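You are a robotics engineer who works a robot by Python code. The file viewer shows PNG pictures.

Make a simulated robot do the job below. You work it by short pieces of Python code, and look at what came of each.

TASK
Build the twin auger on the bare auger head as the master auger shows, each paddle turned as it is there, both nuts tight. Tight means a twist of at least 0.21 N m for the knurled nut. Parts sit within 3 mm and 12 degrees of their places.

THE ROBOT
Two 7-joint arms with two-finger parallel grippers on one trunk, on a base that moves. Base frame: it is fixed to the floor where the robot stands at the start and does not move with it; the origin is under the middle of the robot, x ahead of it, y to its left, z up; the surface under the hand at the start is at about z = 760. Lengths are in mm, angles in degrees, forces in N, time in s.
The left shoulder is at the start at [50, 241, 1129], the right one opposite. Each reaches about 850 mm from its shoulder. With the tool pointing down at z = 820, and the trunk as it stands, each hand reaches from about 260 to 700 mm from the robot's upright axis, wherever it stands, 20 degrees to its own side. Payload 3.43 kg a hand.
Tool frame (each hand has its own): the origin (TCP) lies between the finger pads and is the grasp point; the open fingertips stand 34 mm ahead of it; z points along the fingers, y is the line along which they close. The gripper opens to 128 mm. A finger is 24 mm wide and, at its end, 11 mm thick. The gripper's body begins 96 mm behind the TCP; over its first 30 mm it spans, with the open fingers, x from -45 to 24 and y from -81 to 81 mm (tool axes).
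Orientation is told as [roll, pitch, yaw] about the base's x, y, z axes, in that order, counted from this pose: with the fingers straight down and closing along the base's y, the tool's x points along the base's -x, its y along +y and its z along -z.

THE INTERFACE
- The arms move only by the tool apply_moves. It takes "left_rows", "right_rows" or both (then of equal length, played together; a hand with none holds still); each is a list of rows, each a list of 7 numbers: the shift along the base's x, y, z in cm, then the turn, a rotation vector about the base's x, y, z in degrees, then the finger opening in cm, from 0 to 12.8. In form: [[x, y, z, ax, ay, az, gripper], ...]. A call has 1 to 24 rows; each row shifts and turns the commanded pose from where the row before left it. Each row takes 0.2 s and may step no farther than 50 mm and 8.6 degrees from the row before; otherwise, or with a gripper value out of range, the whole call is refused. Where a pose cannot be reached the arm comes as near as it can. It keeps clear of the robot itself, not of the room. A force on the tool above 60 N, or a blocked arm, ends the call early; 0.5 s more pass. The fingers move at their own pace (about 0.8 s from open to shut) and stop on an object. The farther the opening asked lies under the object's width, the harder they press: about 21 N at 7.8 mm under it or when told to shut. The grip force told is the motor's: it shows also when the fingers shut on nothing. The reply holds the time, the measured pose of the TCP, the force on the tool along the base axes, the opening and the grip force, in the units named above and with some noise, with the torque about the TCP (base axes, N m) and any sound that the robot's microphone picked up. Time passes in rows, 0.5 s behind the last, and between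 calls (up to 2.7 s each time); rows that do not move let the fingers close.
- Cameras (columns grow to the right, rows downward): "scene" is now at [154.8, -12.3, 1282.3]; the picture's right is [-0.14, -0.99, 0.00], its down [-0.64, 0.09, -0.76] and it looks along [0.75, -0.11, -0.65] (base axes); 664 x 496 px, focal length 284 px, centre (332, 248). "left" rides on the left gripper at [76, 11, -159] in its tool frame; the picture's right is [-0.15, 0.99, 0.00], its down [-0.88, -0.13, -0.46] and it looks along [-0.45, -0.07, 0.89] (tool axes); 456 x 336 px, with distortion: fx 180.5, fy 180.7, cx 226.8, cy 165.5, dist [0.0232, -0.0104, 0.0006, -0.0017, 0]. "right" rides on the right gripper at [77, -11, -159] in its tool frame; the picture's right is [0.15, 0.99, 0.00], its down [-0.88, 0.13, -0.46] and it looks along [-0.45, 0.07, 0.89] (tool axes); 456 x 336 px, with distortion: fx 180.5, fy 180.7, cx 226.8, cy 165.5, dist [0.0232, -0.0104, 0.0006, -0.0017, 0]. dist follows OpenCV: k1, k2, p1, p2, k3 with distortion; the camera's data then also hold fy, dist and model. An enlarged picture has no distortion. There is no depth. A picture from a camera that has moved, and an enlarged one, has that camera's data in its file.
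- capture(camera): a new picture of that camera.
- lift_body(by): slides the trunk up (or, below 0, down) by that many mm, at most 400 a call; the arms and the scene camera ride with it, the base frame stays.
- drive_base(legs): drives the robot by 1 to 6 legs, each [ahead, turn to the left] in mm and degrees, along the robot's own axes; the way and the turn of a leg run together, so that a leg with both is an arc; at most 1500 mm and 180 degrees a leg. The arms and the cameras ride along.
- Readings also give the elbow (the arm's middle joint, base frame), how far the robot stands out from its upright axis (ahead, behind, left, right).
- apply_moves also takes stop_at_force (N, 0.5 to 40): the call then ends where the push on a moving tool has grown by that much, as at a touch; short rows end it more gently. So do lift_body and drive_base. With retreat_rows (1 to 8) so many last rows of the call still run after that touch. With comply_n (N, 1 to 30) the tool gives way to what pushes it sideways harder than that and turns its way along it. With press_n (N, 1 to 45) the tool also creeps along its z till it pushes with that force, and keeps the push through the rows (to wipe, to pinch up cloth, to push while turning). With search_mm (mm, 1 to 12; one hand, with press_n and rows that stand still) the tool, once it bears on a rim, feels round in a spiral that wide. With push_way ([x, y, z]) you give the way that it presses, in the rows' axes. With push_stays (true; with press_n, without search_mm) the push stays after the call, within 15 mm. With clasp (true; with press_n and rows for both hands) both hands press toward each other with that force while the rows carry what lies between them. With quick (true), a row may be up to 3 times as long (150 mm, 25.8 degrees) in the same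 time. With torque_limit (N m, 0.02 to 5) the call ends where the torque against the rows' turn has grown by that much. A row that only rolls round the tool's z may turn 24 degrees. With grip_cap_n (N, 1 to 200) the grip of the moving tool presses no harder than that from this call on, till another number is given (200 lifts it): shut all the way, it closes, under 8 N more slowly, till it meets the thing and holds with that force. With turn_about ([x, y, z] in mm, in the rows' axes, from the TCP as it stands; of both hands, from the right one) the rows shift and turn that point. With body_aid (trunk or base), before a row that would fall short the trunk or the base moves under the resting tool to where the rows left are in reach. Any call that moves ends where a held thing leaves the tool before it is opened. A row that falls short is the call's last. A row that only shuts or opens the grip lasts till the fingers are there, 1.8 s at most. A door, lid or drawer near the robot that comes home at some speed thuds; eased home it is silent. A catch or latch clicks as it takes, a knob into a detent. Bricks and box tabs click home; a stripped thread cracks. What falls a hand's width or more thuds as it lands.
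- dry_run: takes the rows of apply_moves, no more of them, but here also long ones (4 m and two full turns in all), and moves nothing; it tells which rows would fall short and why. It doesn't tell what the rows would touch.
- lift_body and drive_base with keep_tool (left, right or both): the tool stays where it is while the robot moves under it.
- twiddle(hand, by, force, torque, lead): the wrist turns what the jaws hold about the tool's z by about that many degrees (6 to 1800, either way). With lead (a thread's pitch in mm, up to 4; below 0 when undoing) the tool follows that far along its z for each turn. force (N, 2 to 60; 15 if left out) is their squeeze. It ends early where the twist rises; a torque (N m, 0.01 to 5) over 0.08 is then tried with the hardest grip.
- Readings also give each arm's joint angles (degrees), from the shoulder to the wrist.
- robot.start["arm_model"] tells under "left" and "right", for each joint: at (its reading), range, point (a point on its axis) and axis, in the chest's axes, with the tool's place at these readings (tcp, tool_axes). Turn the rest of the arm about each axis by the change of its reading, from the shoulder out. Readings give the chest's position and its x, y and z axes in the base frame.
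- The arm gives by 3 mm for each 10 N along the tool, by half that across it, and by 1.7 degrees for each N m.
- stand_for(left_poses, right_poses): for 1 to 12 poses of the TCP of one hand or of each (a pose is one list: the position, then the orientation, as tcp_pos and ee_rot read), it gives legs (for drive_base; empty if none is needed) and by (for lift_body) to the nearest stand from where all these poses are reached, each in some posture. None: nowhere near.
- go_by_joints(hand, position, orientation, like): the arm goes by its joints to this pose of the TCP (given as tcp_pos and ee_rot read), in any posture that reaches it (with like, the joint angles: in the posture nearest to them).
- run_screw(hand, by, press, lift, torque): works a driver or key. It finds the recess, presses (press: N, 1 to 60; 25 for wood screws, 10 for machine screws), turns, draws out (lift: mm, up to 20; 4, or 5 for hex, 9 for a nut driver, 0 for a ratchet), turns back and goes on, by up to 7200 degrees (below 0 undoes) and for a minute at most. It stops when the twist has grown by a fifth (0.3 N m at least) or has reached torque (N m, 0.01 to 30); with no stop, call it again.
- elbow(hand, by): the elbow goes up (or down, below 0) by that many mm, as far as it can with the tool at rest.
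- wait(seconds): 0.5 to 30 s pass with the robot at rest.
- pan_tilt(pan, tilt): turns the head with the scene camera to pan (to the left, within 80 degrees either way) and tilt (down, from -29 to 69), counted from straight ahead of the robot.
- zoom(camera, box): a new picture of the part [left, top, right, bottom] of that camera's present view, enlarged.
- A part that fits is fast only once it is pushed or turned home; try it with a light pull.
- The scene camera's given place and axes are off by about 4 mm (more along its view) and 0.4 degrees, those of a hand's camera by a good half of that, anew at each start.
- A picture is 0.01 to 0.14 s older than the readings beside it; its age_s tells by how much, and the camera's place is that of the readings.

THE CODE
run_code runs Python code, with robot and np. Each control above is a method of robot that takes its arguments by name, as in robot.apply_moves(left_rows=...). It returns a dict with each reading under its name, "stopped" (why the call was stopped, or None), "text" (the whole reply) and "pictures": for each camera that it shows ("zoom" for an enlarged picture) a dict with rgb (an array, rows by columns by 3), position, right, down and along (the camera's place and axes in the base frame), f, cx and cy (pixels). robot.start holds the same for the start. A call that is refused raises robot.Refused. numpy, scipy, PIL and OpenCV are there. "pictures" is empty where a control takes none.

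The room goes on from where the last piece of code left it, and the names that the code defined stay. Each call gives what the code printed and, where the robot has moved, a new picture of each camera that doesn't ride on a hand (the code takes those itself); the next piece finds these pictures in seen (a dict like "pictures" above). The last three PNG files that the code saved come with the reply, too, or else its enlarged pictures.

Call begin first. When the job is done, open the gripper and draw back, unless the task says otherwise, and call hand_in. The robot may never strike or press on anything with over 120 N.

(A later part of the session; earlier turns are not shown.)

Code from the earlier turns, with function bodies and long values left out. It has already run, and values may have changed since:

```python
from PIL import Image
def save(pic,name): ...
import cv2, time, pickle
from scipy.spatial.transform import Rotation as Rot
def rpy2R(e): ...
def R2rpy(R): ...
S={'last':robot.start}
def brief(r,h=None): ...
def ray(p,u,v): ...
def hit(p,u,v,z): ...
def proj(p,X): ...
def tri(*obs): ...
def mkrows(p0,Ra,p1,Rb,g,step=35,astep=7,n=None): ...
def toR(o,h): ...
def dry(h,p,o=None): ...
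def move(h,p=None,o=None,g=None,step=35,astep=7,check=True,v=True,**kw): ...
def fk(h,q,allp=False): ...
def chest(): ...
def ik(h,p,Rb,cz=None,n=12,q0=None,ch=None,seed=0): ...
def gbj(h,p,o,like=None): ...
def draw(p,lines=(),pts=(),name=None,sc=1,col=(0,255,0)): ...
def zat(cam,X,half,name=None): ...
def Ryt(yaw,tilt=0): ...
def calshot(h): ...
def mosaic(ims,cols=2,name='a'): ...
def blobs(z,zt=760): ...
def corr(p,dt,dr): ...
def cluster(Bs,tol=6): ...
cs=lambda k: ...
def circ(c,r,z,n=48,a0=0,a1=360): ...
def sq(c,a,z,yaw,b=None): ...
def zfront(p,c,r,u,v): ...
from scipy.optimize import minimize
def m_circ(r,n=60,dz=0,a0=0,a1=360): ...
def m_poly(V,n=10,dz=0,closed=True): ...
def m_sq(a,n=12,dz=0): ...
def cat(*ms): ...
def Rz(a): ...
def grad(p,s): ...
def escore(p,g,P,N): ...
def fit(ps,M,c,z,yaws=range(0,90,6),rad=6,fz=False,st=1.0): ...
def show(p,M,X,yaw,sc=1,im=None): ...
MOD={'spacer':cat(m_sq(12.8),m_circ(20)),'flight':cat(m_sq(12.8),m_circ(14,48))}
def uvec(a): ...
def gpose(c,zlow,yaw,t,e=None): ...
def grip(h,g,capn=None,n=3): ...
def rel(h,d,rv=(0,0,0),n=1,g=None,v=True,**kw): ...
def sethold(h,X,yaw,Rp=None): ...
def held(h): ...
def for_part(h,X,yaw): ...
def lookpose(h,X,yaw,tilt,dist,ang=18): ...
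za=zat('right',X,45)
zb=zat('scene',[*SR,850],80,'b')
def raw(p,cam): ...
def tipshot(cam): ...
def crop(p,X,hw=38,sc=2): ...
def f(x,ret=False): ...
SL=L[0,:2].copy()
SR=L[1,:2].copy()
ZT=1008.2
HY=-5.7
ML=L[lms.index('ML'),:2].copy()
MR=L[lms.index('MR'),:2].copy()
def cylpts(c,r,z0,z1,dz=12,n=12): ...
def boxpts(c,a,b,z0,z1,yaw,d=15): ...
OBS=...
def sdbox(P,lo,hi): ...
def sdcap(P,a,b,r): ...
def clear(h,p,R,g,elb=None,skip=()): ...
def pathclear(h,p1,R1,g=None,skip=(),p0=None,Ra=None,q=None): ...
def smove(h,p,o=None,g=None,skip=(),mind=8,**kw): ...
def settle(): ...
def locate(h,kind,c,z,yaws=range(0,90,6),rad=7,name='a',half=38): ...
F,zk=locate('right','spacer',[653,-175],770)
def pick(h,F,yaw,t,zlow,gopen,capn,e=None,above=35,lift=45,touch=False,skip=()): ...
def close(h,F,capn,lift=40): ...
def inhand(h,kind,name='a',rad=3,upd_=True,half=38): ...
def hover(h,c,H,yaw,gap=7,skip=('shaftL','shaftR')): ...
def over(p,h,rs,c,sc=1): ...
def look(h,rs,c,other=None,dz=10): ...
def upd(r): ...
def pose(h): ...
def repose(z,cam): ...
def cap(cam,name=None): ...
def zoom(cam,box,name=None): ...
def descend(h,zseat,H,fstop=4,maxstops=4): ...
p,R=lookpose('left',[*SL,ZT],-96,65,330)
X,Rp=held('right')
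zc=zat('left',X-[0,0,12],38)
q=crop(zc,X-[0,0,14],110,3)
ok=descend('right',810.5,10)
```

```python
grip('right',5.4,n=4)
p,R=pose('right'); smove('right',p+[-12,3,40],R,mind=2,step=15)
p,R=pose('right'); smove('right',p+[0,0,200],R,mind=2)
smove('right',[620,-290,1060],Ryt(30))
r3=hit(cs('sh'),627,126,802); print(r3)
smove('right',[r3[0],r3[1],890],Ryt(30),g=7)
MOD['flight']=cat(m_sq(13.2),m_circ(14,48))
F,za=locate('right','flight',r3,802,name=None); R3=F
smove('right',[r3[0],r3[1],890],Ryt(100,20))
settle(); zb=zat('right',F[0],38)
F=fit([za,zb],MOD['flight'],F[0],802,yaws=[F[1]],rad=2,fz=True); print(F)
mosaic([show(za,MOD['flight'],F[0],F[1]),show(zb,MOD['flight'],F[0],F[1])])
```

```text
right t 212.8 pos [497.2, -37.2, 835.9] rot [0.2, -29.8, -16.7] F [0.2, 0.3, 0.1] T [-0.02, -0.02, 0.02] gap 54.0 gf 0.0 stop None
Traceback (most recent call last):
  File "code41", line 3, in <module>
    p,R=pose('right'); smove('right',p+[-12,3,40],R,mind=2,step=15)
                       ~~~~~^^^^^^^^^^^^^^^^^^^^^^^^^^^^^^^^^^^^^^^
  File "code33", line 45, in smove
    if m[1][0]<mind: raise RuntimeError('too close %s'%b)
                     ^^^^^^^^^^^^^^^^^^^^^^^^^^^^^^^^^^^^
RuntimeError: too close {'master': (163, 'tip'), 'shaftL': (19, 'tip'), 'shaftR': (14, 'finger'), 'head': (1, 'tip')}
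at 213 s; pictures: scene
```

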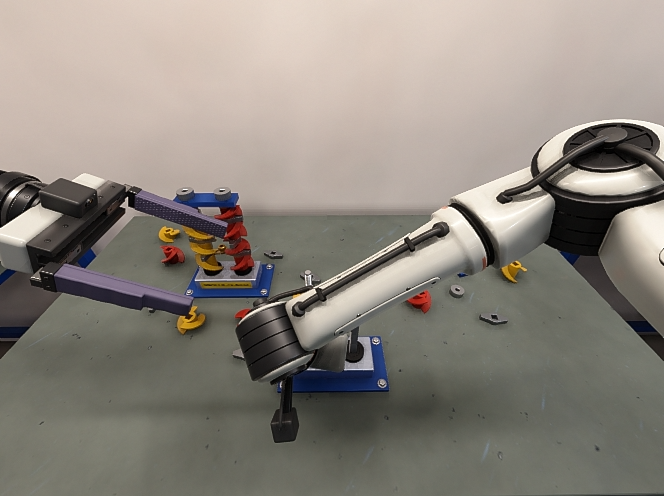

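```python
p,R=pose('right'); smove('right',p+[-12,3,40],R,mind=2,step=15,skip=('head',))
p,R=pose('right'); smove('right',p+[0,0,200],R,mind=2)
smove('right',[620,-290,1060],Ryt(30))
r3=hit(cs('sh'),627,126,802); print(r3)
smove('right',[r3[0],r3[1],890],Ryt(30),g=7)
MOD['flight']=cat(m_sq(13.2),m_circ(14,48))
F,za=locate('right','flight',r3,802,name=None); R3=F
smove('right',[r3[0],r3[1],890],Ryt(100,20))
settle(); zb=zat('right',F[0],38)
F=fit([za,zb],MOD['flight'],F[0],802,yaws=[F[1]],rad=2,fz=True); print(F)
mosaic([show(za,MOD['flight'],F[0],F[1]),show(zb,MOD['flight'],F[0],F[1])])
```

```text
right t 213.9 pos [486.1, -35.7, 874.9] rot [0.2, -29.8, -16.7] F [0.2, 0.3, -0.7] T [0.01, 0.02, 0.0] gap 54.0 gf 0.1 stop None
   minclear ('shaftR', (14, 'finger')) q [103.8, -1.0, -110.0, 109.2, 70.5, -82.0, 124.3]
right t 215.6 pos [485.4, -34.2, 1075.3] rot [0.1, -29.7, -16.7] F [-0.4, -0.4, -0.6] T [-0.01, 0.01, 0.02] gap 54.0 gf 0.1 stop None
   minclear ('shaftL', (18, 'tip')) q [121.1, 4.4, -89.4, 102.8, 92.7, -95.3, 107.7]
right t 217.9 pos [619.5, -290.0, 1060.0] rot [0.4, -0.1, 30.4] F [-0.1, 0.2, -1.0] T [0.0, -0.03, 0.02] gap 54.0 gf 0.0 stop None
   minclear ('shaftL', (27, 'tip')) q [107.7, 26.1, -89.7, 60.3, 100.5, -104.8, -0.7]
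[ 624.91 -288.09  802.  ]
right t 219.4 pos [626.4, -287.8, 891.7] rot [-0.4, -0.1, 29.7] F [-0.1, 0.2, -0.4] T [0.05, -0.04, -0.01] gap 69.8 gf 0.0 stop None
   minclear ('head', (116, 'tip')) q [92.6, 29.7, -94.9, 69.2, 93.0, -87.4, 3.5]
fit (array([ 625.54, -288.01,  802.  ]), np.float64(14.006802954625966), np.float64(0.801))
right t 222.6 pos [623.9, -287.4, 891.0] rot [0.0, -20.3, 100.0] F [0.3, -0.6, 0.8] T [0.01, 0.0, -0.02] gap 69.8 gf 0.1 stop None
   minclear ('head', (118, 'tip')) q [86.3, 33.6, -85.4, 60.2, 106.0, -87.1, -80.2]
(array([ 625.44, -287.91,  801.72]), np.float64(13.50145383507655), np.float64(0.893))
at 223 s; pictures: scene, a.png
```

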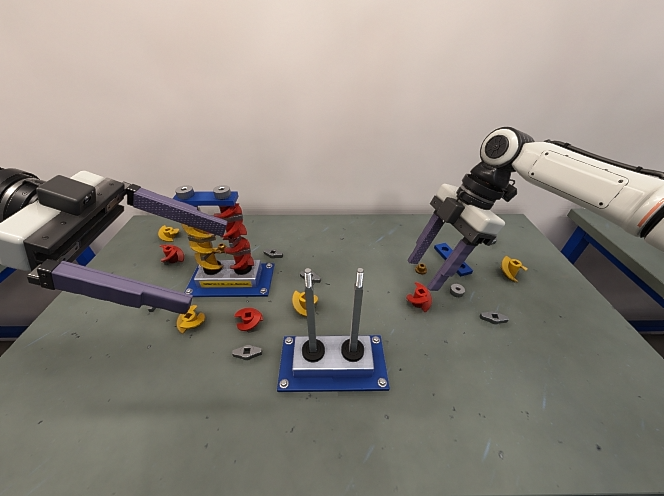

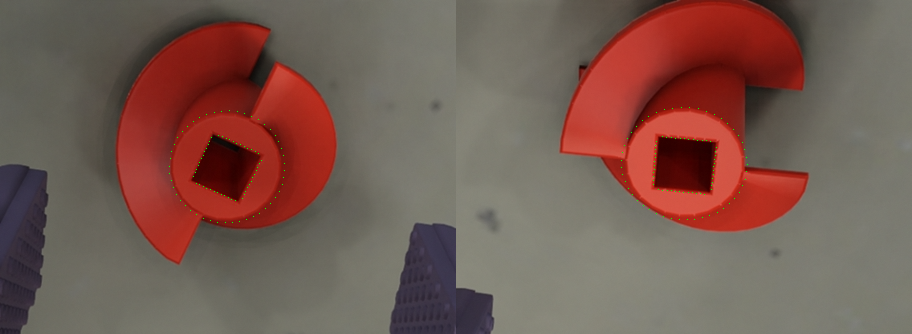

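```python
def helix(H,s,r=28.,tb=3.5,a0=0,a1=180,n=40):
    th=np.linspace(a0,a1,n); out=[]
    for k in (0,180):
        a=np.radians(k+s*th); out.append(np.stack([r*np.cos(a),r*np.sin(a),-(H-tb)*th/180],1))
    return out
def m_flight(H,s):
    ms=[m_sq(13.3),m_circ(13.1,48)]
    for P in helix(H,s,a0=3,a1=150,n=16):
        N=P*[1,1,0]; ms.append((P,N/np.linalg.norm(N,axis=1)[:,None]))
    ms+= [m_poly([[14,0],[28,0]],10,closed=False),m_poly([[-14,0],[-28,0]],10,closed=False)]
    return cat(*ms)
for k,H_,s in [('YL',42,1),('YS',26,1),('RL',42,-1),('RS',26,-1)]: MOD[k]=m_flight(H_,s)
F=fit([za,zb],MOD['RL'],F[0],802,yaws=[F[1],F[1]+90],rad=1,fz=True); print(F); R3=F
mosaic([show(za,MOD['RL'],F[0],F[1]),show(zb,MOD['RL'],F[0],F[1])])
LEV=[('L',852.5,42),('S',890.5,26),('L',944.5,42),('S',982.5,26)]
def stacklines(cl,cr,dz=0):
    Ls=[]
    for c,s in [(cl,1),(cr,-1)]:
        for _,zt,H_ in LEV:
            for P in helix(H_,s): Ls.append((P@Rz(HY+90).T+[*c,zt+dz],(0,255,0)))
    for c,ys in [(cl,(0,90,0)),(cr,(90,0,90))]:
        for zt,a in zip((864.5,902.5,956.5),ys): Ls.append((sq(c,57,zt+dz,HY+a,8),(0,255,255)))
    return Ls
mosaic([draw(cs('lo_m1'),stacklines(ML,MR,1)),draw(cs('lo_m2'),stacklines(ML,MR,1))],name='b')
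```

```text
(array([ 625.31, -288.42,  802.25]), np.float64(13.36979067434307), np.float64(1.038))
at 223 s; pictures: a.png, b.png
```

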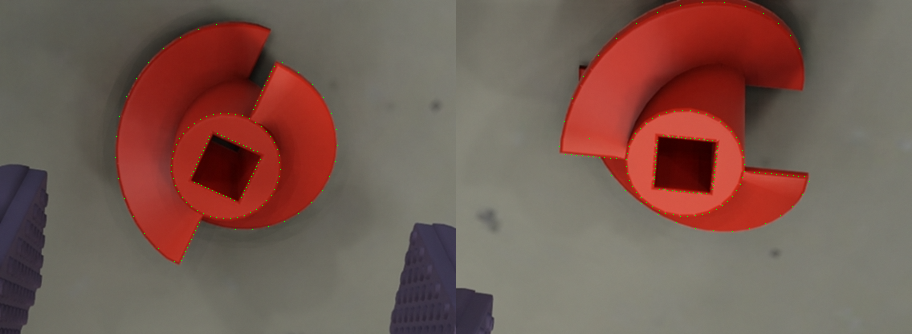

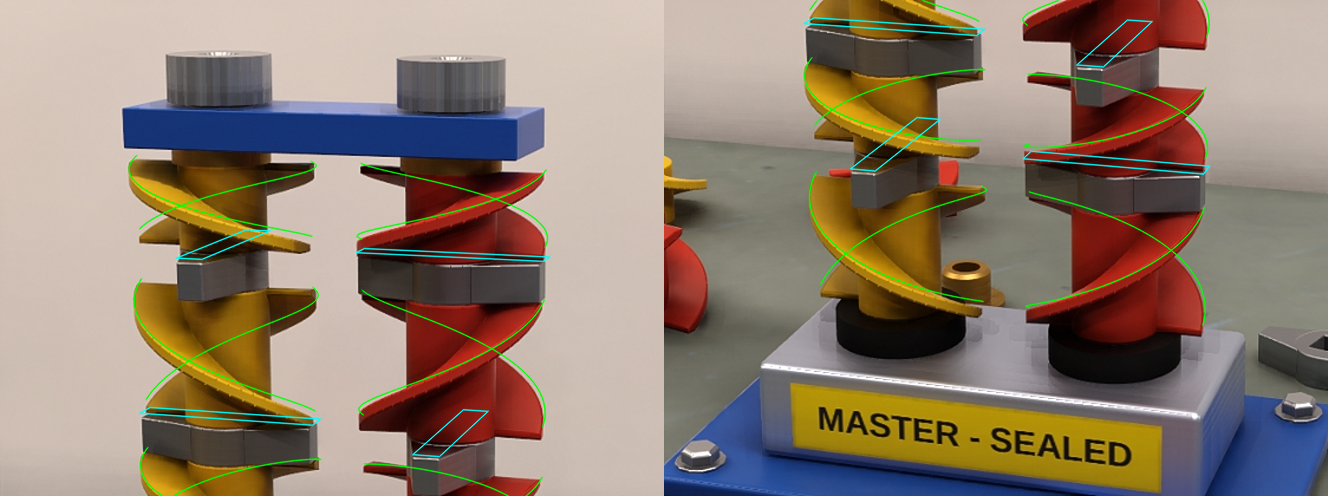

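```python
def bladepts(H,s,tb=3.5):
    P=[]
    for r_ in np.linspace(13.5,28,8):
        for h_ in helix(H,s,r_,tb,n=61):
            P.append(h_); P.append(h_-[0,0,tb])
    return np.vstack(P)
def grasp_eval(H,s,th,t,depth,e,gopen=40):
    yaw=s*th-90; p,R=gpose([0,0],-depth,yaw,t,e)
    Q=(bladepts(H,s)-p)@R; Q[:,1]=np.abs(Q[:,1])
    cl=sdbox(Q,[-12,13,-60],[12,gopen/2+12,34]).min()
    zs=np.linspace(-H,0,200); Lq=(np.stack([0*zs,0*zs,zs],1)-p)@R
    ok=(np.abs(Lq[:,0])<11.5)&(Lq[:,2]<33)
    return cl,ok.sum()*H/200
for H_,t in [(42,0),(26,0),(42,30),(26,30),(26,15),(42,15)]:
    best=[]
    for th in range(95,150,5):
        for e in ([6,9,12,15,18] if t==0 else [0,2,4,6,8,10,12]):
            for d in np.arange(4,26,1.):
                cl,ln=grasp_eval(H_,-1,th,t,d,e)
                if cl>=2.2: best.append((round(ln,1),round(float(cl),1),th,e,float(d)))
    print(H_,t,sorted(best)[::-1][:5])
```

```text
42 0 [(np.float64(15.1), 2.2, 130, 12, 16.0), (np.float64(14.1), 2.2, 130, 12, 15.0), (np.float64(13.0), 3.0, 125, 12, 14.0), (np.float64(13.0), 2.2, 130, 12, 14.0), (np.float64(12.0), 3.8, 125, 12, 13.0)]
26 0 [(np.float64(7.0), 2.2, 130, 12, 8.0), (np.float64(6.0), 3.1, 125, 12, 7.0), (np.float64(6.0), 2.5, 120, 12, 7.0), (np.float64(6.0), 2.2, 130, 12, 7.0), (np.float64(5.1), 3.8, 125, 12, 6.0)]
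42 30 [(np.float64(17.8), 2.7, 115, 0, 19.0), (np.float64(17.6), 2.8, 120, 2, 20.0), (np.float64(16.8), 3.5, 115, 0, 18.0), (np.float64(16.8), 2.8, 120, 2, 19.0), (np.float64(16.8), 2.8, 115, 2, 19.0)]
26 30 [(np.float64(9.9), 3.0, 115, 0, 11.0), (np.float64(9.9), 2.4, 110, 0, 11.0), (np.float64(8.8), 3.6, 115, 0, 10.0), (np.float64(8.8), 3.3, 110, 0, 10.0), (np.float64(8.8), 2.8, 105, 0, 10.0)]
26 15 [(np.float64(8.4), 2.6, 115, 2, 10.0), (np.float64(7.4), 3.0, 115, 2, 9.0), (np.float64(7.4), 2.9, 110, 2, 9.0), (np.float64(7.4), 2.4, 105, 2, 9.0), (np.float64(7.2), 2.5, 110, 0, 9.0)]
42 15 [(np.float64(14.9), 2.6, 120, 4, 17.0), (np.float64(14.5), 2.7, 120, 6, 17.0), (np.float64(13.9), 2.6, 115, 4, 16.0), (np.float64(13.9), 2.5, 120, 4, 16.0), (np.float64(13.9), 2.4, 125, 8, 17.0)]
at 223 s; pictures: none, as the robot has not moved
```

```python
def wrap(a,c=0,per=180): return (a-c+per/2)%per-per/2+c
yaw=wrap(R3[1]-118-90); print(yaw)
p,R=gpose(R3[0],850,yaw,30,2); smove('right',p,R,g=4.0)
F,_=locate('right','RL',R3[0],802,yaws=[R3[1]],rad=2,name=None)
R3=((R3[0]+F[0])/2,(R3[1]+F[1])/2); R3[0][2]=802
r=pick('right',R3,yaw,30,802-17,4.0,12,e=2,above=30)
settle(); mosaic([show(zat('right',R3[0],38),MOD['RL'],R3[0],R3[1])])
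```

```text
-14.63020932565695
right t 226.9 pos [618.1, -289.0, 884.4] rot [0.3, -29.7, -14.6] F [0.3, 0.4, -0.2] T [-0.04, -0.02, 0.02] gap 40.4 gf 0.0 stop None
   minclear ('shaftR', (81, 'body')) q [86.1, 43.2, -91.7, 104.1, 57.8, -76.7, 73.9]
fit (array([ 626.09, -288.28,  802.  ]), np.float64(13.73644746257684), np.float64(0.859))
right t 228.0 pos [616.5, -287.5, 851.9] rot [0.2, -30.1, -14.5] F [-0.8, -0.4, -0.2] T [-0.02, -0.04, -0.01] gap 40.4 gf 0.1 stop None
   minclear ('shaftR', (80, 'body')) q [82.7, 42.7, -94.3, 103.4, 53.1, -73.0, 76.2]
right t 231.5 pos [616.4, -284.9, 820.6] rot [-0.3, -29.9, -14.6] F [0.3, 0.2, -0.1] T [0.01, -0.01, 0.01] gap 40.4 gf 0.1 stop None
at 232 s; pictures: scene, a.png
```

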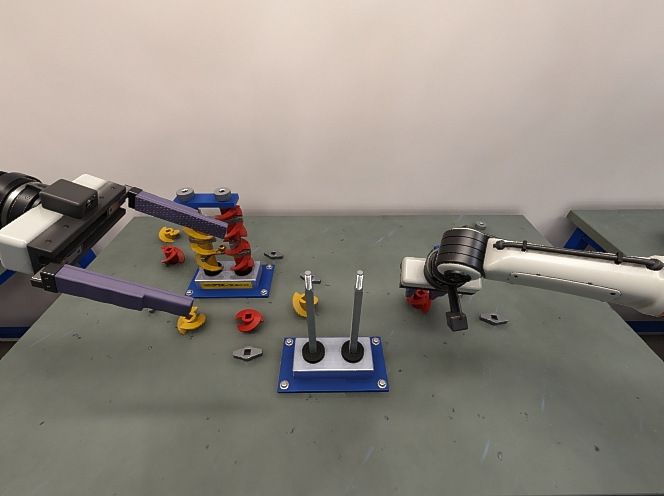

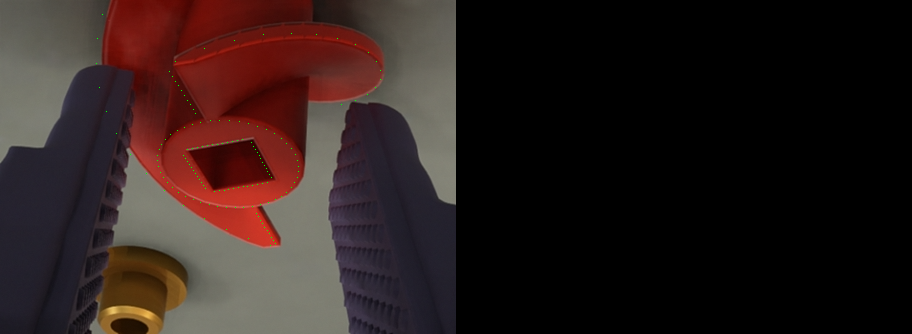

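```python
def fit6(ps,M,X,Rp,sp=(2,2,1.0),sr=4,w=0.004):
    if isinstance(ps,dict): ps=[ps]
    def S_(x,gs):
        R=Rot.from_rotvec(x[3:],degrees=True).as_matrix()@Rp
        return np.mean([escore(p,g,M[0]@R.T+X+x[:3],M[1]@R.T) for p,g in zip(ps,gs)])-w*((x[:3]/sp)@(x[:3]/sp)+(x[3:]@x[3:])/sr**2)
    x=np.zeros(6)
    for s,st in [(2.5,1),(1.5,.5),(1,.3),(1,.2)]:
        g=[grad(p,s) for p in ps]
        o=minimize(lambda x:-S_(x,g),x,method='Nelder-Mead',options=dict(initial_simplex=np.vstack([x,x+np.diag([st]*3+[3*st]*3)]),xatol=.02,fatol=1e-5,maxfev=1200)); x=o.x
    return X+x[:3],Rot.from_rotvec(x[3:],degrees=True).as_matrix()@Rp,x,-o.fun
def show6(p,M,X,Rp,sc=1):
    im=p['rgb'].copy()
    if sc!=1: im=cv2.resize(im,None,fx=sc,fy=sc,interpolation=cv2.INTER_CUBIC)
    for u,v in proj(p,M[0]@Rp.T+X)*sc:
        if 0<=u<im.shape[1] and 0<=v<im.shape[0]: im[int(v),int(u)]=(0,255,0)
    return im
close('right',R3,14,lift=50)
z=inhand('right','RL',name=None); X,Rp=held('right')
X6,R6,x,s=fit6(z,MOD['RL'],X,Rp); print(x,s)
mosaic([show6(z,MOD['RL'],X,Rp),show6(z,MOD['RL'],X6,R6)])
```

```text
right t 234.2 pos [616.4, -285.1, 820.4] rot [-0.3, -29.9, -14.6] F [0.0, -0.4, 0.3] T [0.01, -0.03, 0.01] gap 25.4 gf 12.7 stop None
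right t 236.2 pos [616.3, -286.7, 868.7] rot [-0.4, -29.9, -14.6] F [-0.2, -0.1, -0.6] T [0.03, -0.01, -0.01] gap 25.4 gf 12.2 stop None
inhand shift (base) [0.1  0.49 0.  ] tool [ 0.02  0.5  -0.01] dyaw -0.22150460046515796 score 0.826
[ 0.45 -0.12 -0.56  0.86  2.17  2.09] 0.8874498846935961
at 237 s; pictures: scene, a.png
```

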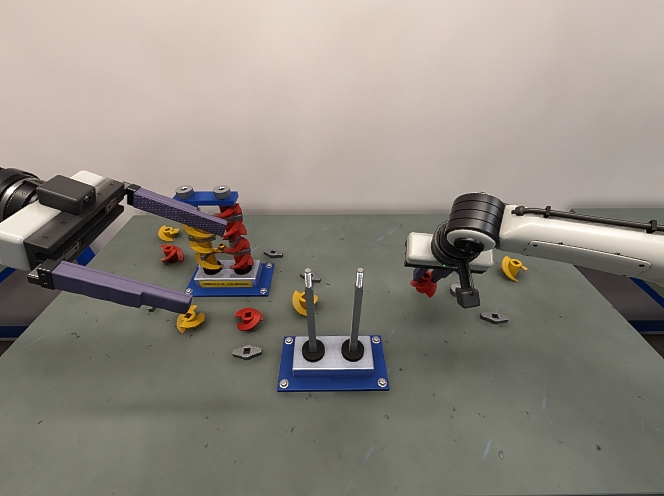

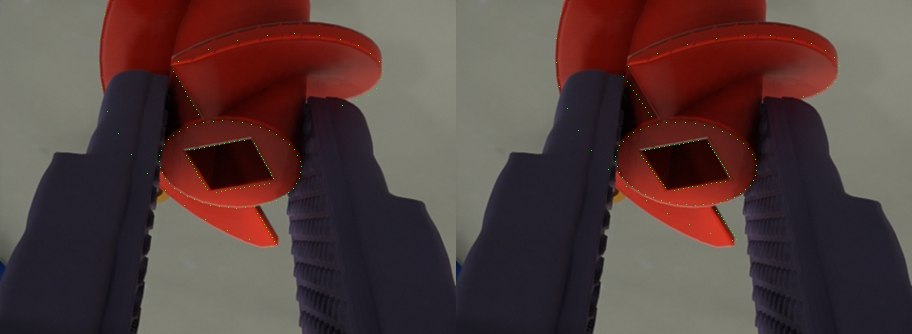

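```python
def PT(M): return M[0],np.cross(M[1],[0,0,1.])
def seg(a,b,n=10):
    a=np.array(a,float);b=np.array(b,float); s=np.linspace(.08,.92,n)[:,None]; return a+s*(b-a),np.tile((b-a)/np.linalg.norm(b-a),(n,1))
def curve(P): T=np.gradient(P,axis=0); return P,T/np.linalg.norm(T,axis=1)[:,None]
def sil(cam,r,z0,z1,n=14):
    d=np.array([cam[0],cam[1],0.]); d/=np.linalg.norm(d); w=np.array([-d[1],d[0],0])
    return cat(*[seg(s*r*w+[0,0,z0],s*r*w+[0,0,z1],n) for s in (1,-1)])
def facing(M,cam,lim=-0.05):
    P=M[0]; n=P*[1,1,0]; n=n/np.linalg.norm(n,axis=1)[:,None]; d=(cam-P)*[1,1,0]; d/=np.linalg.norm(d,axis=1)[:,None]
    k=(n*d).sum(1)>lim; return M[0][k],M[1][k]
def cylm(cam,r,z0,z1,n=40):
    top=PT(m_circ(r,n,z1)); bot=PT(m_circ(r,n,z0))
    return cat(top if cam[2]>z1 else facing(top,cam),bot if cam[2]<z0 else facing(bot,cam),sil(cam,r,z0,z1,int(max(4,(z1-z0)/2))))
def notbehind(M,cam,r,z0,z1):
    P=M[0]; d=cam-P; d/=np.linalg.norm(d,axis=1)[:,None]; bad=np.zeros(len(P),bool)
    for s in np.arange(2,60,1.5):
        Q=P+s*d; bad|=(np.hypot(Q[:,0],Q[:,1])<r-0.4)&(Q[:,2]>z0+.3)&(Q[:,2]<z1-.3)
    return M[0][~bad],M[1][~bad]
HT={'YL':42,'RL':42,'YS':26,'RS':26,'paddle':12,'spacer':10}
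def model(kind,cam):
    H=HT[kind]
    if kind[0] in 'YR':
        s=1 if kind[0]=='Y' else -1; ms=[cylm(cam,13.1,-H,0)]
        if cam[2]>15: ms.append(PT(m_sq(13.3,8)))
        for P in helix(H,s,n=30):
            ms.append(curve(P)); ms.append(facing(curve(P-[0,0,3.5]),cam,0.1))
        for k in (1,-1): ms+=[seg([14*k,0,0],[28*k,0,0],6),seg([14*k,0,-H+3.5],[28*k,0,-H+3.5],4),seg([28*k,0,0],[28*k,0,-3.5],2),seg([28*k,0,-H],[28*k,0,-H+3.5],2)]
        return notbehind(cat(*ms),cam,13.1,-H,0)
    return MODELS[kind](cam)
MODELS={'spacer':lambda cam: cat(cylm(cam,20.3,-10,0),PT(m_sq(13.3,8)))}
def shaftm(cam,zlo):
    V=np.array([[6,6],[-6,6],[-6,-6],[6,-6.]]); far=np.argmax(np.linalg.norm(V-cam[:2],axis=1)); ms=[]
    if zlo<968:
        for i in range(4):
            if i!=far: ms.append(seg([*V[i],max(zlo,925)],[*V[i],975],12))
        for i in range(4):
            if far not in (i,(i+1)%4): ms.append(seg([*V[i],975],[*V[(i+1)%4],975],8))
    ms.append(sil(cam,4.8,max(982,zlo),ZT-1.5,12)); ms.append(PT(m_circ(3.9,20,ZT)))
    return cat(*ms)
def occl(W,cam,h,extra=None):
    p,R=pose(h); w=S['last'][h+'_finger_gap']/2; d=cam-W; L=np.linalg.norm(d,axis=1); d=d/L[:,None]; bad=np.zeros(len(W),bool)
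    for s in np.arange(1,150,2.):
        Q=(W+s*d-p)@R; Q[:,1]=np.abs(Q[:,1])
        bad|=(sdbox(Q,[-12.5,w,0],[12.5,w+11.5,34])<0.3)|(sdbox(Q,[-14,w,-96],[14,w+21,8])<0.3)
        if extra is not None: bad|=extra(W+s*d)
    return bad
def es2(p,g,P,T,duv=(0,0)):
    uv=proj(p,P); t=proj(p,P+0.1*T)-uv; t/=np.linalg.norm(t,axis=1)[:,None]+1e-9
    m=(uv+duv-0.5).astype(np.float32)[None]
    gx=cv2.remap(g[0],m[...,0],m[...,1],cv2.INTER_LINEAR)[0]; gy=cv2.remap(g[1],m[...,0],m[...,1],cv2.INTER_LINEAR)[0]
    d=np.linalg.norm(gx*t[:,1:2]-gy*t[:,0:1],axis=1); e=np.linalg.norm(gx*t[:,0:1]+gy*t[:,1:2],axis=1)
    return np.sqrt(np.clip(d-0.7*e,0,None)+1e-4).mean()
def dots(p,W,im=None,sc=1,col=(0,255,0)):
    if im is None:
        im=p['rgb'].copy()
        if sc!=1: im=cv2.resize(im,None,fx=sc,fy=sc,interpolation=cv2.INTER_CUBIC)
    for u,v in proj(p,W)*sc:
        if 0<=u<im.shape[1]-1 and 0<=v<im.shape[0]-1: im[int(v-.5):int(v-.5)+2,int(u-.5):int(u-.5)+2]=col
    return im
def alignpic(p,c,zlo,h,kind,sig=1.2):
    Rs=Rz(HY); o=np.r_[c,0]; M=shaftm(Rs.T@(p['position']-o),zlo); W=M[0]@Rs.T+o; T=M[1]@Rs.T
    X,Rp=held(h); rr=RAD.get(kind,28)
    def ex(Q): Ql=(Q-X)@Rp; return (np.hypot(Ql[:,0],Ql[:,1])<rr)&(Ql[:,2]<0)&(Ql[:,2]>-HT[kind])
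    k=~occl(W,p['position'],h,ex); uv=proj(p,W); k&=(uv[:,0]>8)&(uv[:,1]>8)&(uv[:,0]<p['rgb'].shape[1]-8)&(uv[:,1]<p['rgb'].shape[0]-8); W=W[k];T=T[k]
    if len(W)<14: return p,W,None
    s=p['f']/np.linalg.norm(p['position']-np.r_[c,ZT]); g=grad(p,1.3)
    sc=[(es2(p,g,W,T,np.array([a,b])*s)-0.015*(a*a+b*b)/sig**2,a,b) for a in np.arange(-3,3.01,.15) for b in np.arange(-3,3.01,.3)]
    _,a,b=max(sc); q=dict(p); q['cx']=p['cx']+a*s; q['cy']=p['cy']+b*s
    return q,W,(round(a,2),round(b,2))
RAD={'spacer':21}
def relfit(h,kind,c,zlo,other=None,scene=True,name='a',sr=3,own_align=True):
    settle(); X,Rp=held(h); H=HT[kind]; ps=[]
    mid=np.r_[c,(X[2]+ZT-33)/2]
    for cam in [h]+([other] if other else [])+(['scene'] if scene else []):
        z=zat(cam,mid,48 if cam==h else (38 if cam!='scene' else 55))
        q,Ws,sh=alignpic(z,c,zlo,h,kind) if (cam!=h or own_align) else (z,np.zeros((0,3)),None)
        M=model(kind,Rp.T@(z['position']-X)); k=~occl(M[0]@Rp.T+X,z['position'],h); ps.append((q,(M[0][k],M[1][k]),Ws)); print('  ',cam,'shift',sh,len(Ws),k.sum())
    x=np.zeros(6)
    def S_(x,gs):
        R=Rot.from_rotvec(x[3:],degrees=True).as_matrix()@Rp
        return np.mean([es2(p,g,M[0]@R.T+X+x[:3],M[1]@R.T) for (p,M,_),g in zip(ps,gs) if len(M[0])>10])-0.004*(x[:3]@x[:3]/1.5**2+x[3:]@x[3:]/sr**2)
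    for s,st in [(3,1),(2,.7),(1.3,.4),(1,.2)]:
        gs=[grad(p,s) for p,_,_ in ps]
        o=minimize(lambda x:-S_(x,gs),x,method='Nelder-Mead',options=dict(initial_simplex=np.vstack([x,x+np.diag([st]*3+[2*st]*3)]),xatol=.02,fatol=1e-5,maxfev=1000)); x=o.x
    X2=X+x[:3]; R2=Rot.from_rotvec(x[3:],degrees=True).as_matrix()@Rp; B=X2-H*R2[:,2]
    print('  dx',x,'score %.3f'%-o.fun,'| top err',X2[:2]-c,'bottom err',B[:2]-c,'gap %.1f'%(B[2]-ZT),'rpy',Rot.from_matrix(R2).as_euler('xyz',degrees=True))
    ims=[]
    for p,M,Ws in ps:
        s=p['f']/np.linalg.norm(p['position']-mid); hw=int(min(165,s*(X[2]-ZT+45)/2)); q=crop(p,mid,hw,220/hw) if False else None
        u,v=proj(p,mid)[0]; k=440/(2*hw); A=np.array([[k,0,220-k*u+ (k-1)/2],[0,k,220-k*v+(k-1)/2]])
        q=dict(p); q['rgb']=cv2.warpAffine(p['rgb'],A,(440,440),flags=cv2.INTER_CUBIC); q['f']=p['f']*k; q['cx']=220+k*(p['cx']-u); q['cy']=220+k*(p['cy']-v); q.pop('fy',None)
        im=dots(q,M[0]@R2.T+X2)
        if len(Ws): im=dots(q,Ws,im,col=(255,0,255))
        ims.append(im)
    mosaic(ims,cols=len(ims),name=name)
    return X2,R2
p,R=pose('right'); smove('right',p+[0,0,235],R)
hover('right',SR,42,HY+90)
p,R=lookpose('left',[*SR,ZT+10],-70,62,320); print(p); smove('left',p,R)
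RF=relfit('right','RL',SR,815,'left')
```

```text
right t 238.5 pos [615.6, -286.5, 1105.5] rot [-0.1, -29.8, -14.5] F [0.3, 0.6, -0.9] T [0.02, 0.01, 0.03] gap 25.4 gf 11.8 stop None
   minclear ('shaftR', (80, 'body')) q [107.8, 38.8, -81.0, 95.1, 78.5, -96.0, 62.6]
right t 241.2 pos [495.8, -120.1, 1092.7] rot [-0.3, -30.0, 56.5] F [-0.8, -0.4, -0.6] T [0.01, -0.04, -0.02] gap 25.4 gf 12.4 stop None
   minclear ('shaftR', (50, 'tip')) q [99.7, 38.7, -68.5, 112.0, 100.4, -83.2, 14.9]
held [ 499.1  -111.27 1056.61] err [-0.72  0.53] [ 0.01 -0.17 84.32]
[ 441.92   15.12 1066.23]
left t 244.5 pos [444.3, 16.2, 1065.9] rot [-0.4, -61.8, -69.8] F [-0.8, -0.4, 0.1] T [-0.01, 0.0, -0.02] gap 128.2 gf 0.1 stop None
   minclear ('shaftL', (56, 'tip')) q [114.4, 75.7, -103.9, 144.1, 94.8, -29.4, 7.6]
   right shift (np.float64(-0.0), np.float64(-0.0)) 32 197
   left shift (np.float64(0.6), np.float64(-0.0)) 61 161
   scene shift (np.float64(0.15), np.float64(0.6)) 48 125
  dx [-0.19 -0.22  0.25 -0.11  0.23  2.31] score 0.821 | top err [-0.91  0.35] bottom err [-1.08  0.39] gap 6.7 rpy [ 0.23 -0.04 86.64]
at 245 s; pictures: scene, a.png
```

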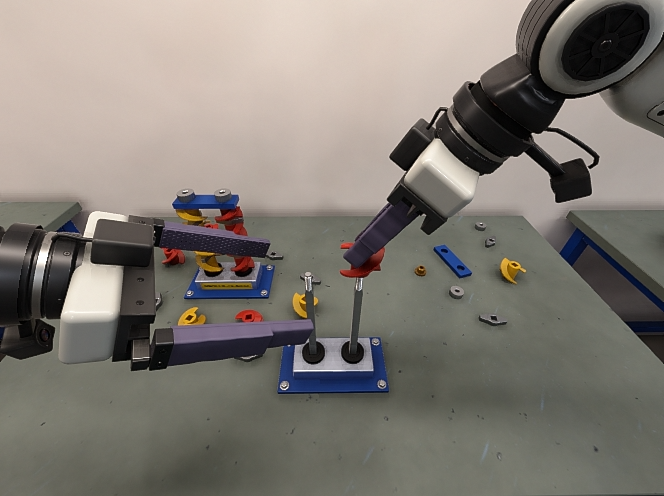

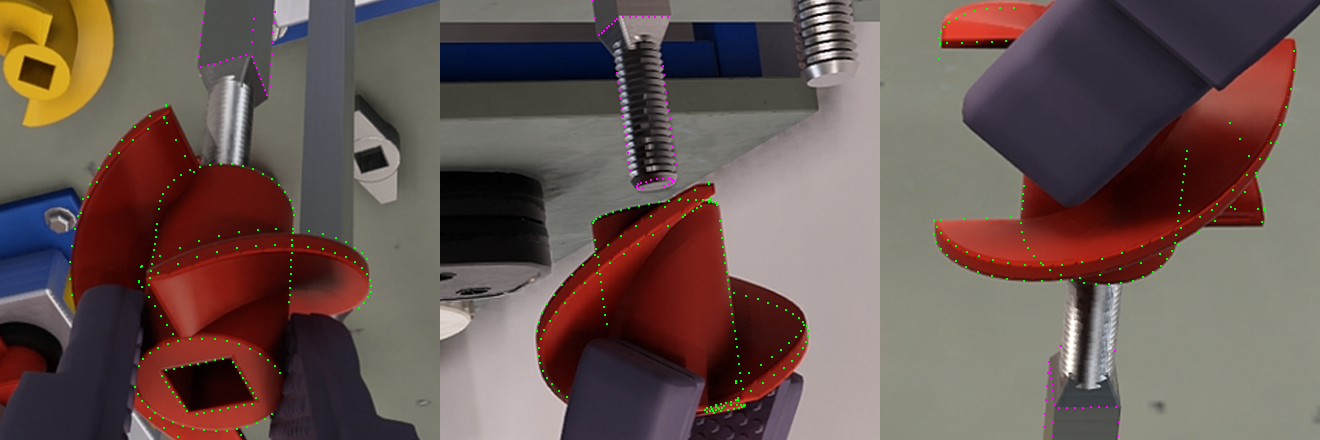

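```python
def correct(h,RF,c,yaw,H,gap=4,ky=0.6,kt=0.7):
    X,Rp=held(h); X2,R2=RF
    rv=Rot.from_matrix(R2@Rp.T).as_rotvec(degrees=True)*[kt,kt,ky]; R3_=Rot.from_rotvec(rv,degrees=True).as_matrix()@Rp
    B=X2-H*R2[:,2]; sethold(h,B+H*R3_[:,2],None,R3_)
    p,R=for_part(h,[*c,ZT+H+gap],yaw); move(h,p,R,v=False,check=False)
correct('right',RF,SR,HY+90,42)
ok=descend('right',852.5,42); print(ok)
zat('scene',[*SR,880],70,'a');
```

```text
top 1031.2 bottom 989.2 [ 500.36 -111.4 ] F [0.0, 0.1, -0.1] 
  top 1005.9 bottom 963.9 [ 499.22 -112.22] F [-0.8, -1.0, -1.0] 
  top 961.9 bottom 919.9 [ 499.26 -111.84] F [-0.4, -0.1, -0.5] 
  top 915.5 bottom 873.5 [ 499.68 -111.36] F [-0.7, 1.1, -0.8] 
  top 869.9 bottom 827.9 [ 499.38 -111.55] F [-1.0, 0.5, 1.3] 
  top 860.2 bottom 818.2 [ 499.99 -111.63] F [-0.3, 0.2, 0.0] 
  top 852.5 bottom 810.5 [ 499.72 -111.46] F [1.1, 0.3, -0.1] STOP
True
at 262 s; pictures: scene, a.png
```

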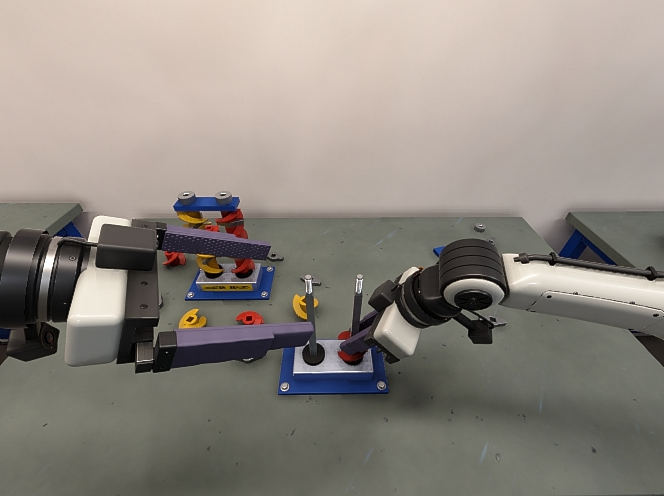

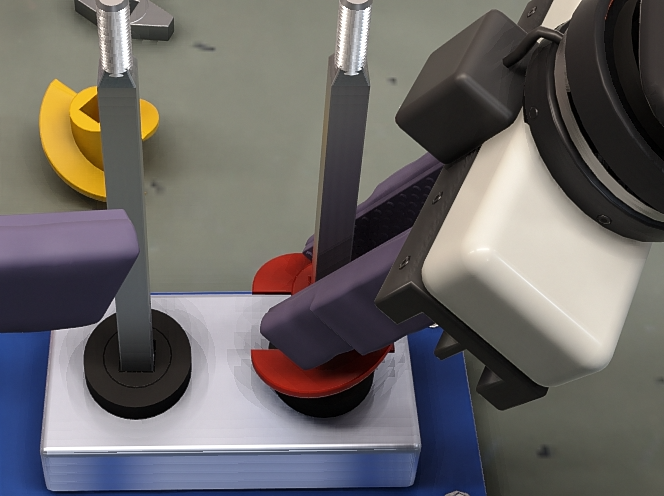

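```python
def release(h,g,up=35,back=0):
    grip(h,g,n=4); r=rel(h,[0,0,up],n=int(up/7)+1,stop_at_force=5)
    if r['stopped']: raise RuntimeError('stop on withdrawal')
release('right',3.8)
p,R=pose('right'); smove('right',p+[-45,-70,60],R,mind=3)
smove('right',[480,-290,1040],Ryt(70,30))
OBS['shaftR']=np.vstack([cylpts(SR,8,800,1008,n=8),cylpts(SR,29,810,853)])
smove('left',[520,110,1080],Ryt(-70,30))
smove('left',[636,-20,1060],Ryt(-80,10),g=7)
smove('left',[636,-30,890],Ryt(-80,10))
F,za=locate('left','YL',[637,-30.6],802,yaws=range(0,180,6),rad=3); Y3=F
```

```text
right t 263.1 pos [495.1, -118.8, 869.9] rot [-0.4, -29.6, 55.0] F [-0.5, 0.2, -0.5] T [0.01, 0.0, 0.0] gap 38.4 gf 0.1 stop None
right t 265.0 pos [494.0, -119.1, 905.3] rot [-0.4, -29.5, 55.1] F [-0.3, 0.6, 1.4] T [-0.01, 0.01, 0.02] gap 38.4 gf 0.1 stop None
right t 266.2 pos [448.5, -188.6, 966.5] rot [-0.6, -29.7, 55.1] F [-0.2, -0.6, 0.2] T [-0.03, 0.08, 0.0] gap 38.4 gf 0.2 stop None
   minclear ('shaftR', (11, 'tip')) q [82.2, 59.8, -72.6, 132.3, 87.8, -71.3, 11.7]
right t 267.5 pos [480.2, -291.1, 1038.3] rot [0.2, -30.3, 70.1] F [-0.3, -0.3, 0.7] T [-0.02, 0.01, 0.01] gap 38.4 gf 0.1 stop None
   minclear ('shaftR', (59, 'tip')) q [85.7, 66.4, -63.7, 110.3, 111.9, -85.4, -29.1]
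left t 269.4 pos [519.4, 109.4, 1079.4] rot [0.3, -30.1, -70.3] F [0.5, -0.1, 0.3] T [-0.02, 0.01, 0.02] gap 128.2 gf 0.1 stop None
   minclear ('shaftL', (56, 'tip')) q [123.2, 63.2, -100.3, 115.1, 117.4, -71.8, -11.8]
left t 271.1 pos [637.6, -19.0, 1059.3] rot [-0.6, -9.8, -79.9] F [0.5, 0.8, 0.3] T [0.0, -0.02, 0.0] gap 69.5 gf 0.2 stop None
   minclear ('shaftL', (38, 'tip')) q [114.9, 15.4, -103.0, 62.2, 119.1, -87.7, -28.3]
left t 272.6 pos [635.3, -29.3, 891.6] rot [0.2, -9.9, -80.0] F [0.7, 0.0, -0.6] T [0.04, -0.05, 0.02] gap 69.5 gf 0.0 stop None
   minclear ('shaftL', (39, 'rail')) q [101.1, 16.9, -110.1, 72.2, 109.3, -68.3, -23.2]
fit (array([637.28, -29.8 , 802.  ]), np.float64(43.73169904140826), np.float64(1.097))
at 273 s; pictures: scene, a.png
```

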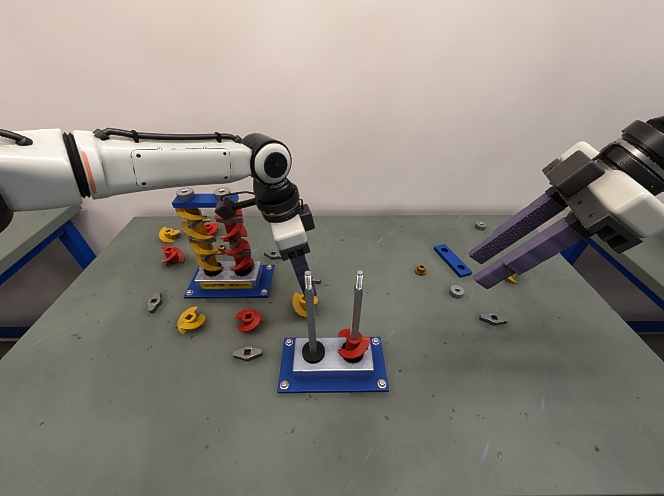

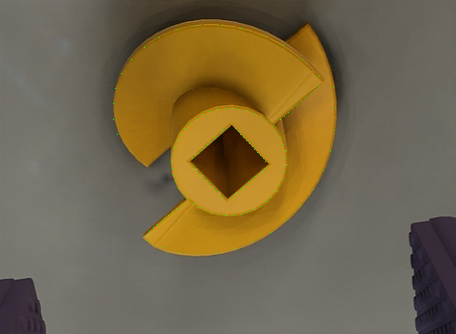

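```python
for t,th,e,d in [(30,118,2,17),(27,112,2,16),(0,125,12,14)]:
    yaw=wrap(Y3[1]+th-90,-90); p,R=gpose(Y3[0],802-d,yaw,t,e); print(t,yaw,clear('left',p,R,40),clear('left',p+[0,0,120],R,40))
```

```text
30 -108.26830095859174 {'master': (-12, 'cam'), 'shaftL': (81, 'finger'), 'shaftR': (98, 'tip'), 'head': (42, 'tip')} {'master': (1, 'cam'), 'shaftL': (81, 'finger'), 'shaftR': (116, 'tip'), 'head': (122, 'tip')}
27 -114.26830095859174 {'master': (-22, 'cam'), 'shaftL': (81, 'finger'), 'shaftR': (99, 'tip'), 'head': (42, 'tip')} {'master': (9, 'cam'), 'shaftL': (81, 'finger'), 'shaftR': (117, 'tip'), 'head': (123, 'tip')}
0 -101.26830095859174 {'master': (34, 'cam'), 'shaftL': (37, 'rail'), 'shaftR': (72, 'body'), 'head': (42, 'tip')} {'master': (88, 'cam'), 'shaftL': (48, 'rail'), 'shaftR': (85, 'body'), 'head': (123, 'tip')}
at 273 s; pictures: none, as the robot has not moved
```

```python
def pick(h,kind,F,yaw,t,zlow,gopen,e=None,above=30,touch=False,skip=(),name='a',mind=8):
    c=F[0].copy()
    p,R=gpose(c,c[2]+above,yaw,t,e); smove(h,p,R,g=gopen,skip=skip,mind=mind)
    settle(); p,R=gpose(c,c[2]+6,yaw,t,e); move(h,p,R,step=10,v=False)
    settle(); z=zat(h,c,38); F2=fit(z,MOD[kind],c,c[2],yaws=[F[1]],rad=2); print('  refit',F2[0]-c,F2[1]-F[1],F2[2])
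    if np.linalg.norm(F2[0]-c)>3.5: raise RuntimeError('refit differs')
    c=c+(F2[0]-c)*(1 if t<10 else .6); F2=(c,F2[1])
    p,R=gpose(c,c[2]+3,yaw,t,e); move(h,p,R,v=False,check=False)
    r=rel(h,[0,0,zlow-c[2]-3],n=int((c[2]+3-zlow)/2.5)+1,stop_at_force=3)
    zl=pose(h)[0][2]-(p[2]-c[2]-3); print('  zlow',round(zl,1))
    if r['stopped']:
        if not touch: raise RuntimeError('touched early')
        rel(h,[0,0,0.8],v=False)
    return F2
def setdown(h,xy,ztop,yaw,g,skip=()):
    p,R=for_part(h,[*xy,ztop+30],yaw); smove(h,p,R,skip=skip)
    settle(); p,R=for_part(h,[*xy,ztop+5],yaw); move(h,p,R,step=8,v=False)
    r=rel(h,[0,0,-9],n=6,stop_at_force=3); X,Rp=held(h); print('  set at',X)
    release(h,g); return (np.r_[X[:2],ztop],Rot.from_matrix(Rp).as_euler('xyz',degrees=True)[2])
yaw=wrap(Y3[1]+125-90,-90)
Y3=pick('left','YL',Y3,yaw,0,802-13,4.0)
close('left',Y3,14,lift=70)
inhand('left','YL');
```

```text
left t 274.3 pos [637.7, -30.6, 865.0] rot [0.0, -0.1, -101.6] F [0.1, 0.5, 0.4] T [-0.02, 0.02, 0.01] gap 39.4 gf 0.0 stop None
   minclear ('master', (37, 'cam')) q [97.7, 8.7, -110.5, 62.3, 106.1, -76.6, -45.2]
  refit [0.59 0.08 0.  ] 0.16641121368532197 0.988
left t 278.5 pos [637.3, -30.7, 823.2] rot [0.1, 0.2, -101.0] F [-0.1, -0.4, 0.9] T [0.01, 0.03, 0.01] gap 39.4 gf 0.0 stop None
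  zlow 788.9
left t 280.7 pos [636.5, -29.9, 823.6] rot [0.1, 0.2, -101.2] F [0.5, -0.2, -0.9] T [0.01, -0.02, -0.02] gap 25.5 gf 12.0 stop None
left t 283.3 pos [638.5, -29.3, 894.3] rot [0.1, 0.2, -101.2] F [0.3, 1.0, -0.8] T [-0.04, 0.0, 0.0] gap 25.5 gf 11.9 stop None
inhand shift (base) [-0.85 -0.39  0.  ] tool [-0.54 -0.76 -0.  ] dyaw -0.2813767301282297 score 0.957
at 284 s; pictures: scene, a.png
```

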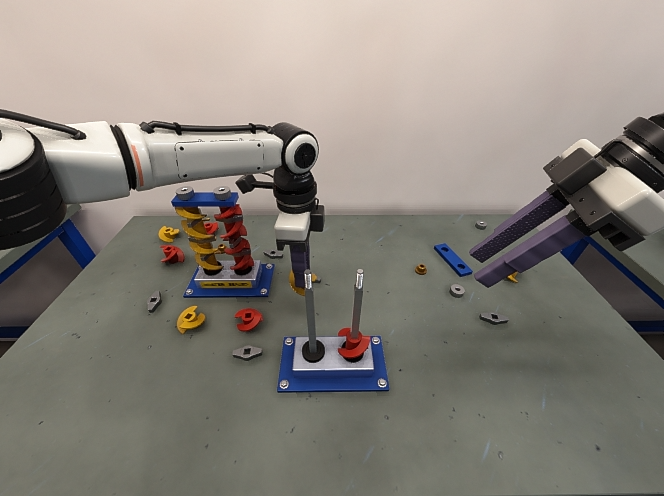

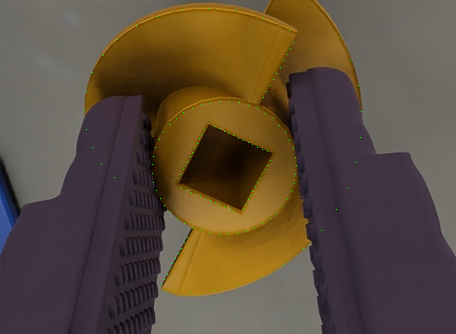

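```python
p,R=pose('left'); smove('left',p+[0,0,60],R)
p,R=for_part('left',[490,190,900],84.3); smove('left',p,R)
Y3=setdown('left',(490,190),802,84.3,4.0); print(Y3)
F,_=locate('left','YL',Y3[0],802,yaws=[Y3[1]],rad=3,name=None)
Y3=pick('left','YL',F,wrap(F[1]+118-90,-70),30,802-17,4.0,e=2)
close('left',Y3,14,lift=50)
inhand('left','YL');
```

```text
left t 284.7 pos [639.1, -30.8, 952.7] rot [0.1, 0.2, -101.2] F [0.1, -0.8, -0.6] T [0.02, 0.0, 0.0] gap 25.5 gf 12.3 stop None
   minclear ('shaftL', (37, 'rail')) q [106.1, 8.6, -107.5, 61.2, 111.1, -85.0, -45.9]
left t 286.8 pos [490.7, 191.6, 921.8] rot [-0.1, 0.3, -60.4] F [0.6, -0.6, 0.1] T [-0.03, -0.01, 0.0] gap 25.5 gf 12.3 stop None
   minclear ('shaftL', (45, 'rail')) q [120.4, 57.7, -120.5, 119.3, 102.0, -79.1, 1.9]
left t 287.8 pos [490.7, 189.9, 852.2] rot [0.4, -0.2, -60.4] F [0.5, 0.4, -0.8] T [0.02, 0.02, 0.02] gap 25.5 gf 12.3 stop None
   minclear ('master', (147, 'rail')) q [112.5, 56.3, -124.9, 119.6, 92.8, -70.2, 4.6]
left t 291.0 pos [491.1, 189.8, 823.1] rot [-0.1, 0.2, -61.0] F [0.0, 0.2, -0.5] T [0.05, 0.0, 0.01] gap 25.5 gf 12.1 stop stopped in row 6 (left hand): the force on the tool changed by as much as was asked; the commanded pose now lies on the row's line, as far along as the tool got
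  set at [489.75 190.28 801.68]
left t 292.1 pos [491.1, 189.8, 823.1] rot [-0.1, 0.2, -61.0] F [-0.3, -0.3, 0.0] T [-0.01, -0.02, 0.03] gap 39.7 gf 0.0 stop None
left t 293.9 pos [491.8, 190.2, 858.1] rot [-0.1, 0.2, -61.0] F [-0.2, -0.8, 0.3] T [-0.03, -0.03, -0.03] gap 39.7 gf 0.0 stop None
(array([489.75, 190.28, 802.  ]), np.float64(83.80873558068174))
fit (array([489.52, 190.33, 802.  ]), np.float64(84.73115843042561), np.float64(1.049))
left t 295.9 pos [487.4, 197.3, 866.9] rot [-0.2, -30.2, -66.9] F [0.2, -0.3, 0.2] T [0.0, 0.03, -0.03] gap 39.7 gf 0.1 stop None
   minclear ('head', (145, 'tip')) q [104.9, 85.4, -118.0, 126.2, 96.0, -50.7, -25.5]
  refit [ 0.02 -0.03  0.  ] -0.05931461590515141 1.068
left t 300.7 pos [485.3, 197.7, 819.8] rot [0.2, -29.9, -67.1] F [-0.8, -0.2, -0.4] T [0.03, 0.0, 0.0] gap 39.7 gf 0.1 stop None
  zlow 784.8
left t 302.7 pos [487.2, 197.8, 820.9] rot [0.2, -29.9, -67.1] F [0.8, 0.8, 0.8] T [-0.02, 0.01, 0.01] gap 25.4 gf 12.2 stop None
left t 304.8 pos [487.4, 198.8, 871.0] rot [0.2, -29.9, -67.1] F [0.1, 0.1, 0.1] T [-0.01, 0.0, -0.04] gap 25.4 gf 12.5 stop None
inhand shift (base) [-0.57 -0.37  0.  ] tool [-0.1  -0.67  0.06] dyaw -0.7092368824643245 score 1.02
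at 305 s; pictures: scene, a.png
```

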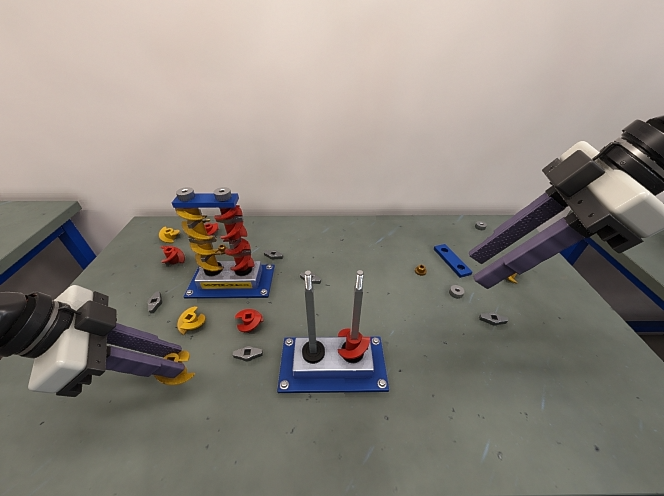

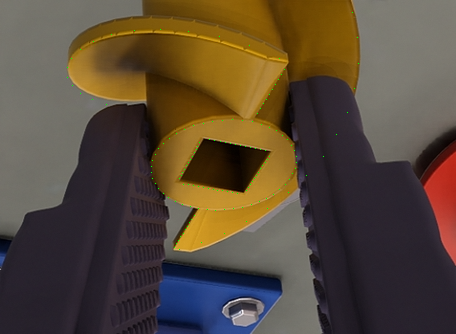

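```python
p,R=pose('left'); smove('left',p+[0,-40,230],R)
hover('left',SL,42,HY+90)
p,R=lookpose('right',[*SL,ZT+10],66,62,335); print(p); smove('right',p,R)
RF=relfit('left','YL',SL,815,'right')
p,R=for_part('left',[*SL,852.5],HY+90); print(clear('left',p,R,38),dry('left',p,R))
```

```text
left t 307.2 pos [485.4, 159.0, 1101.3] rot [0.2, -29.9, -67.1] F [-0.5, -0.2, -0.9] T [0.0, 0.01, 0.02] gap 25.4 gf 12.7 stop None
   minclear ('head', (154, 'tip')) q [129.9, 73.0, -98.9, 119.3, 120.8, -80.0, -10.7]
left t 308.9 pos [505.6, -33.4, 1093.6] rot [0.1, -29.9, -67.1] F [1.1, 0.0, -0.4] T [-0.04, 0.04, -0.03] gap 25.4 gf 11.9 stop None
   minclear ('shaftL', (51, 'tip')) q [126.3, 38.4, -100.5, 111.6, 114.9, -62.2, 11.3]
held [ 508.23  -40.66 1057.58] err [ 1.31 -0.32] [ 0.04  0.06 84.48]
[ 434.3  -176.41 1068.83]
right t 312.2 pos [433.8, -176.5, 1069.1] rot [-0.4, -62.2, 65.9] F [-0.1, -0.4, 0.4] T [0.01, -0.02, 0.03] gap 38.4 gf 0.1 stop None
   minclear ('shaftR', (64, 'tip')) q [71.2, 78.7, -58.1, 134.9, 117.6, -42.6, -23.2]
   left shift (np.float64(-0.6), np.float64(-0.6)) 30 209
   right shift (np.float64(0.3), np.float64(0.3)) 64 163
   scene shift (np.float64(0.3), np.float64(0.6)) 52 133
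  dx [ 0.49 -0.53  0.04  1.34 -0.24 -0.38] score 0.780 | top err [ 1.84 -0.89] bottom err [1.99 0.05] gap 7.5 rpy [-0.08 -1.3  84.1 ]
{'master': (165, 'rail'), 'shaftL': (11, 'tip'), 'shaftR': (17, 'tip'), 'head': (36, 'tip')} every row is in reach
at 313 s; pictures: scene, a.png
```

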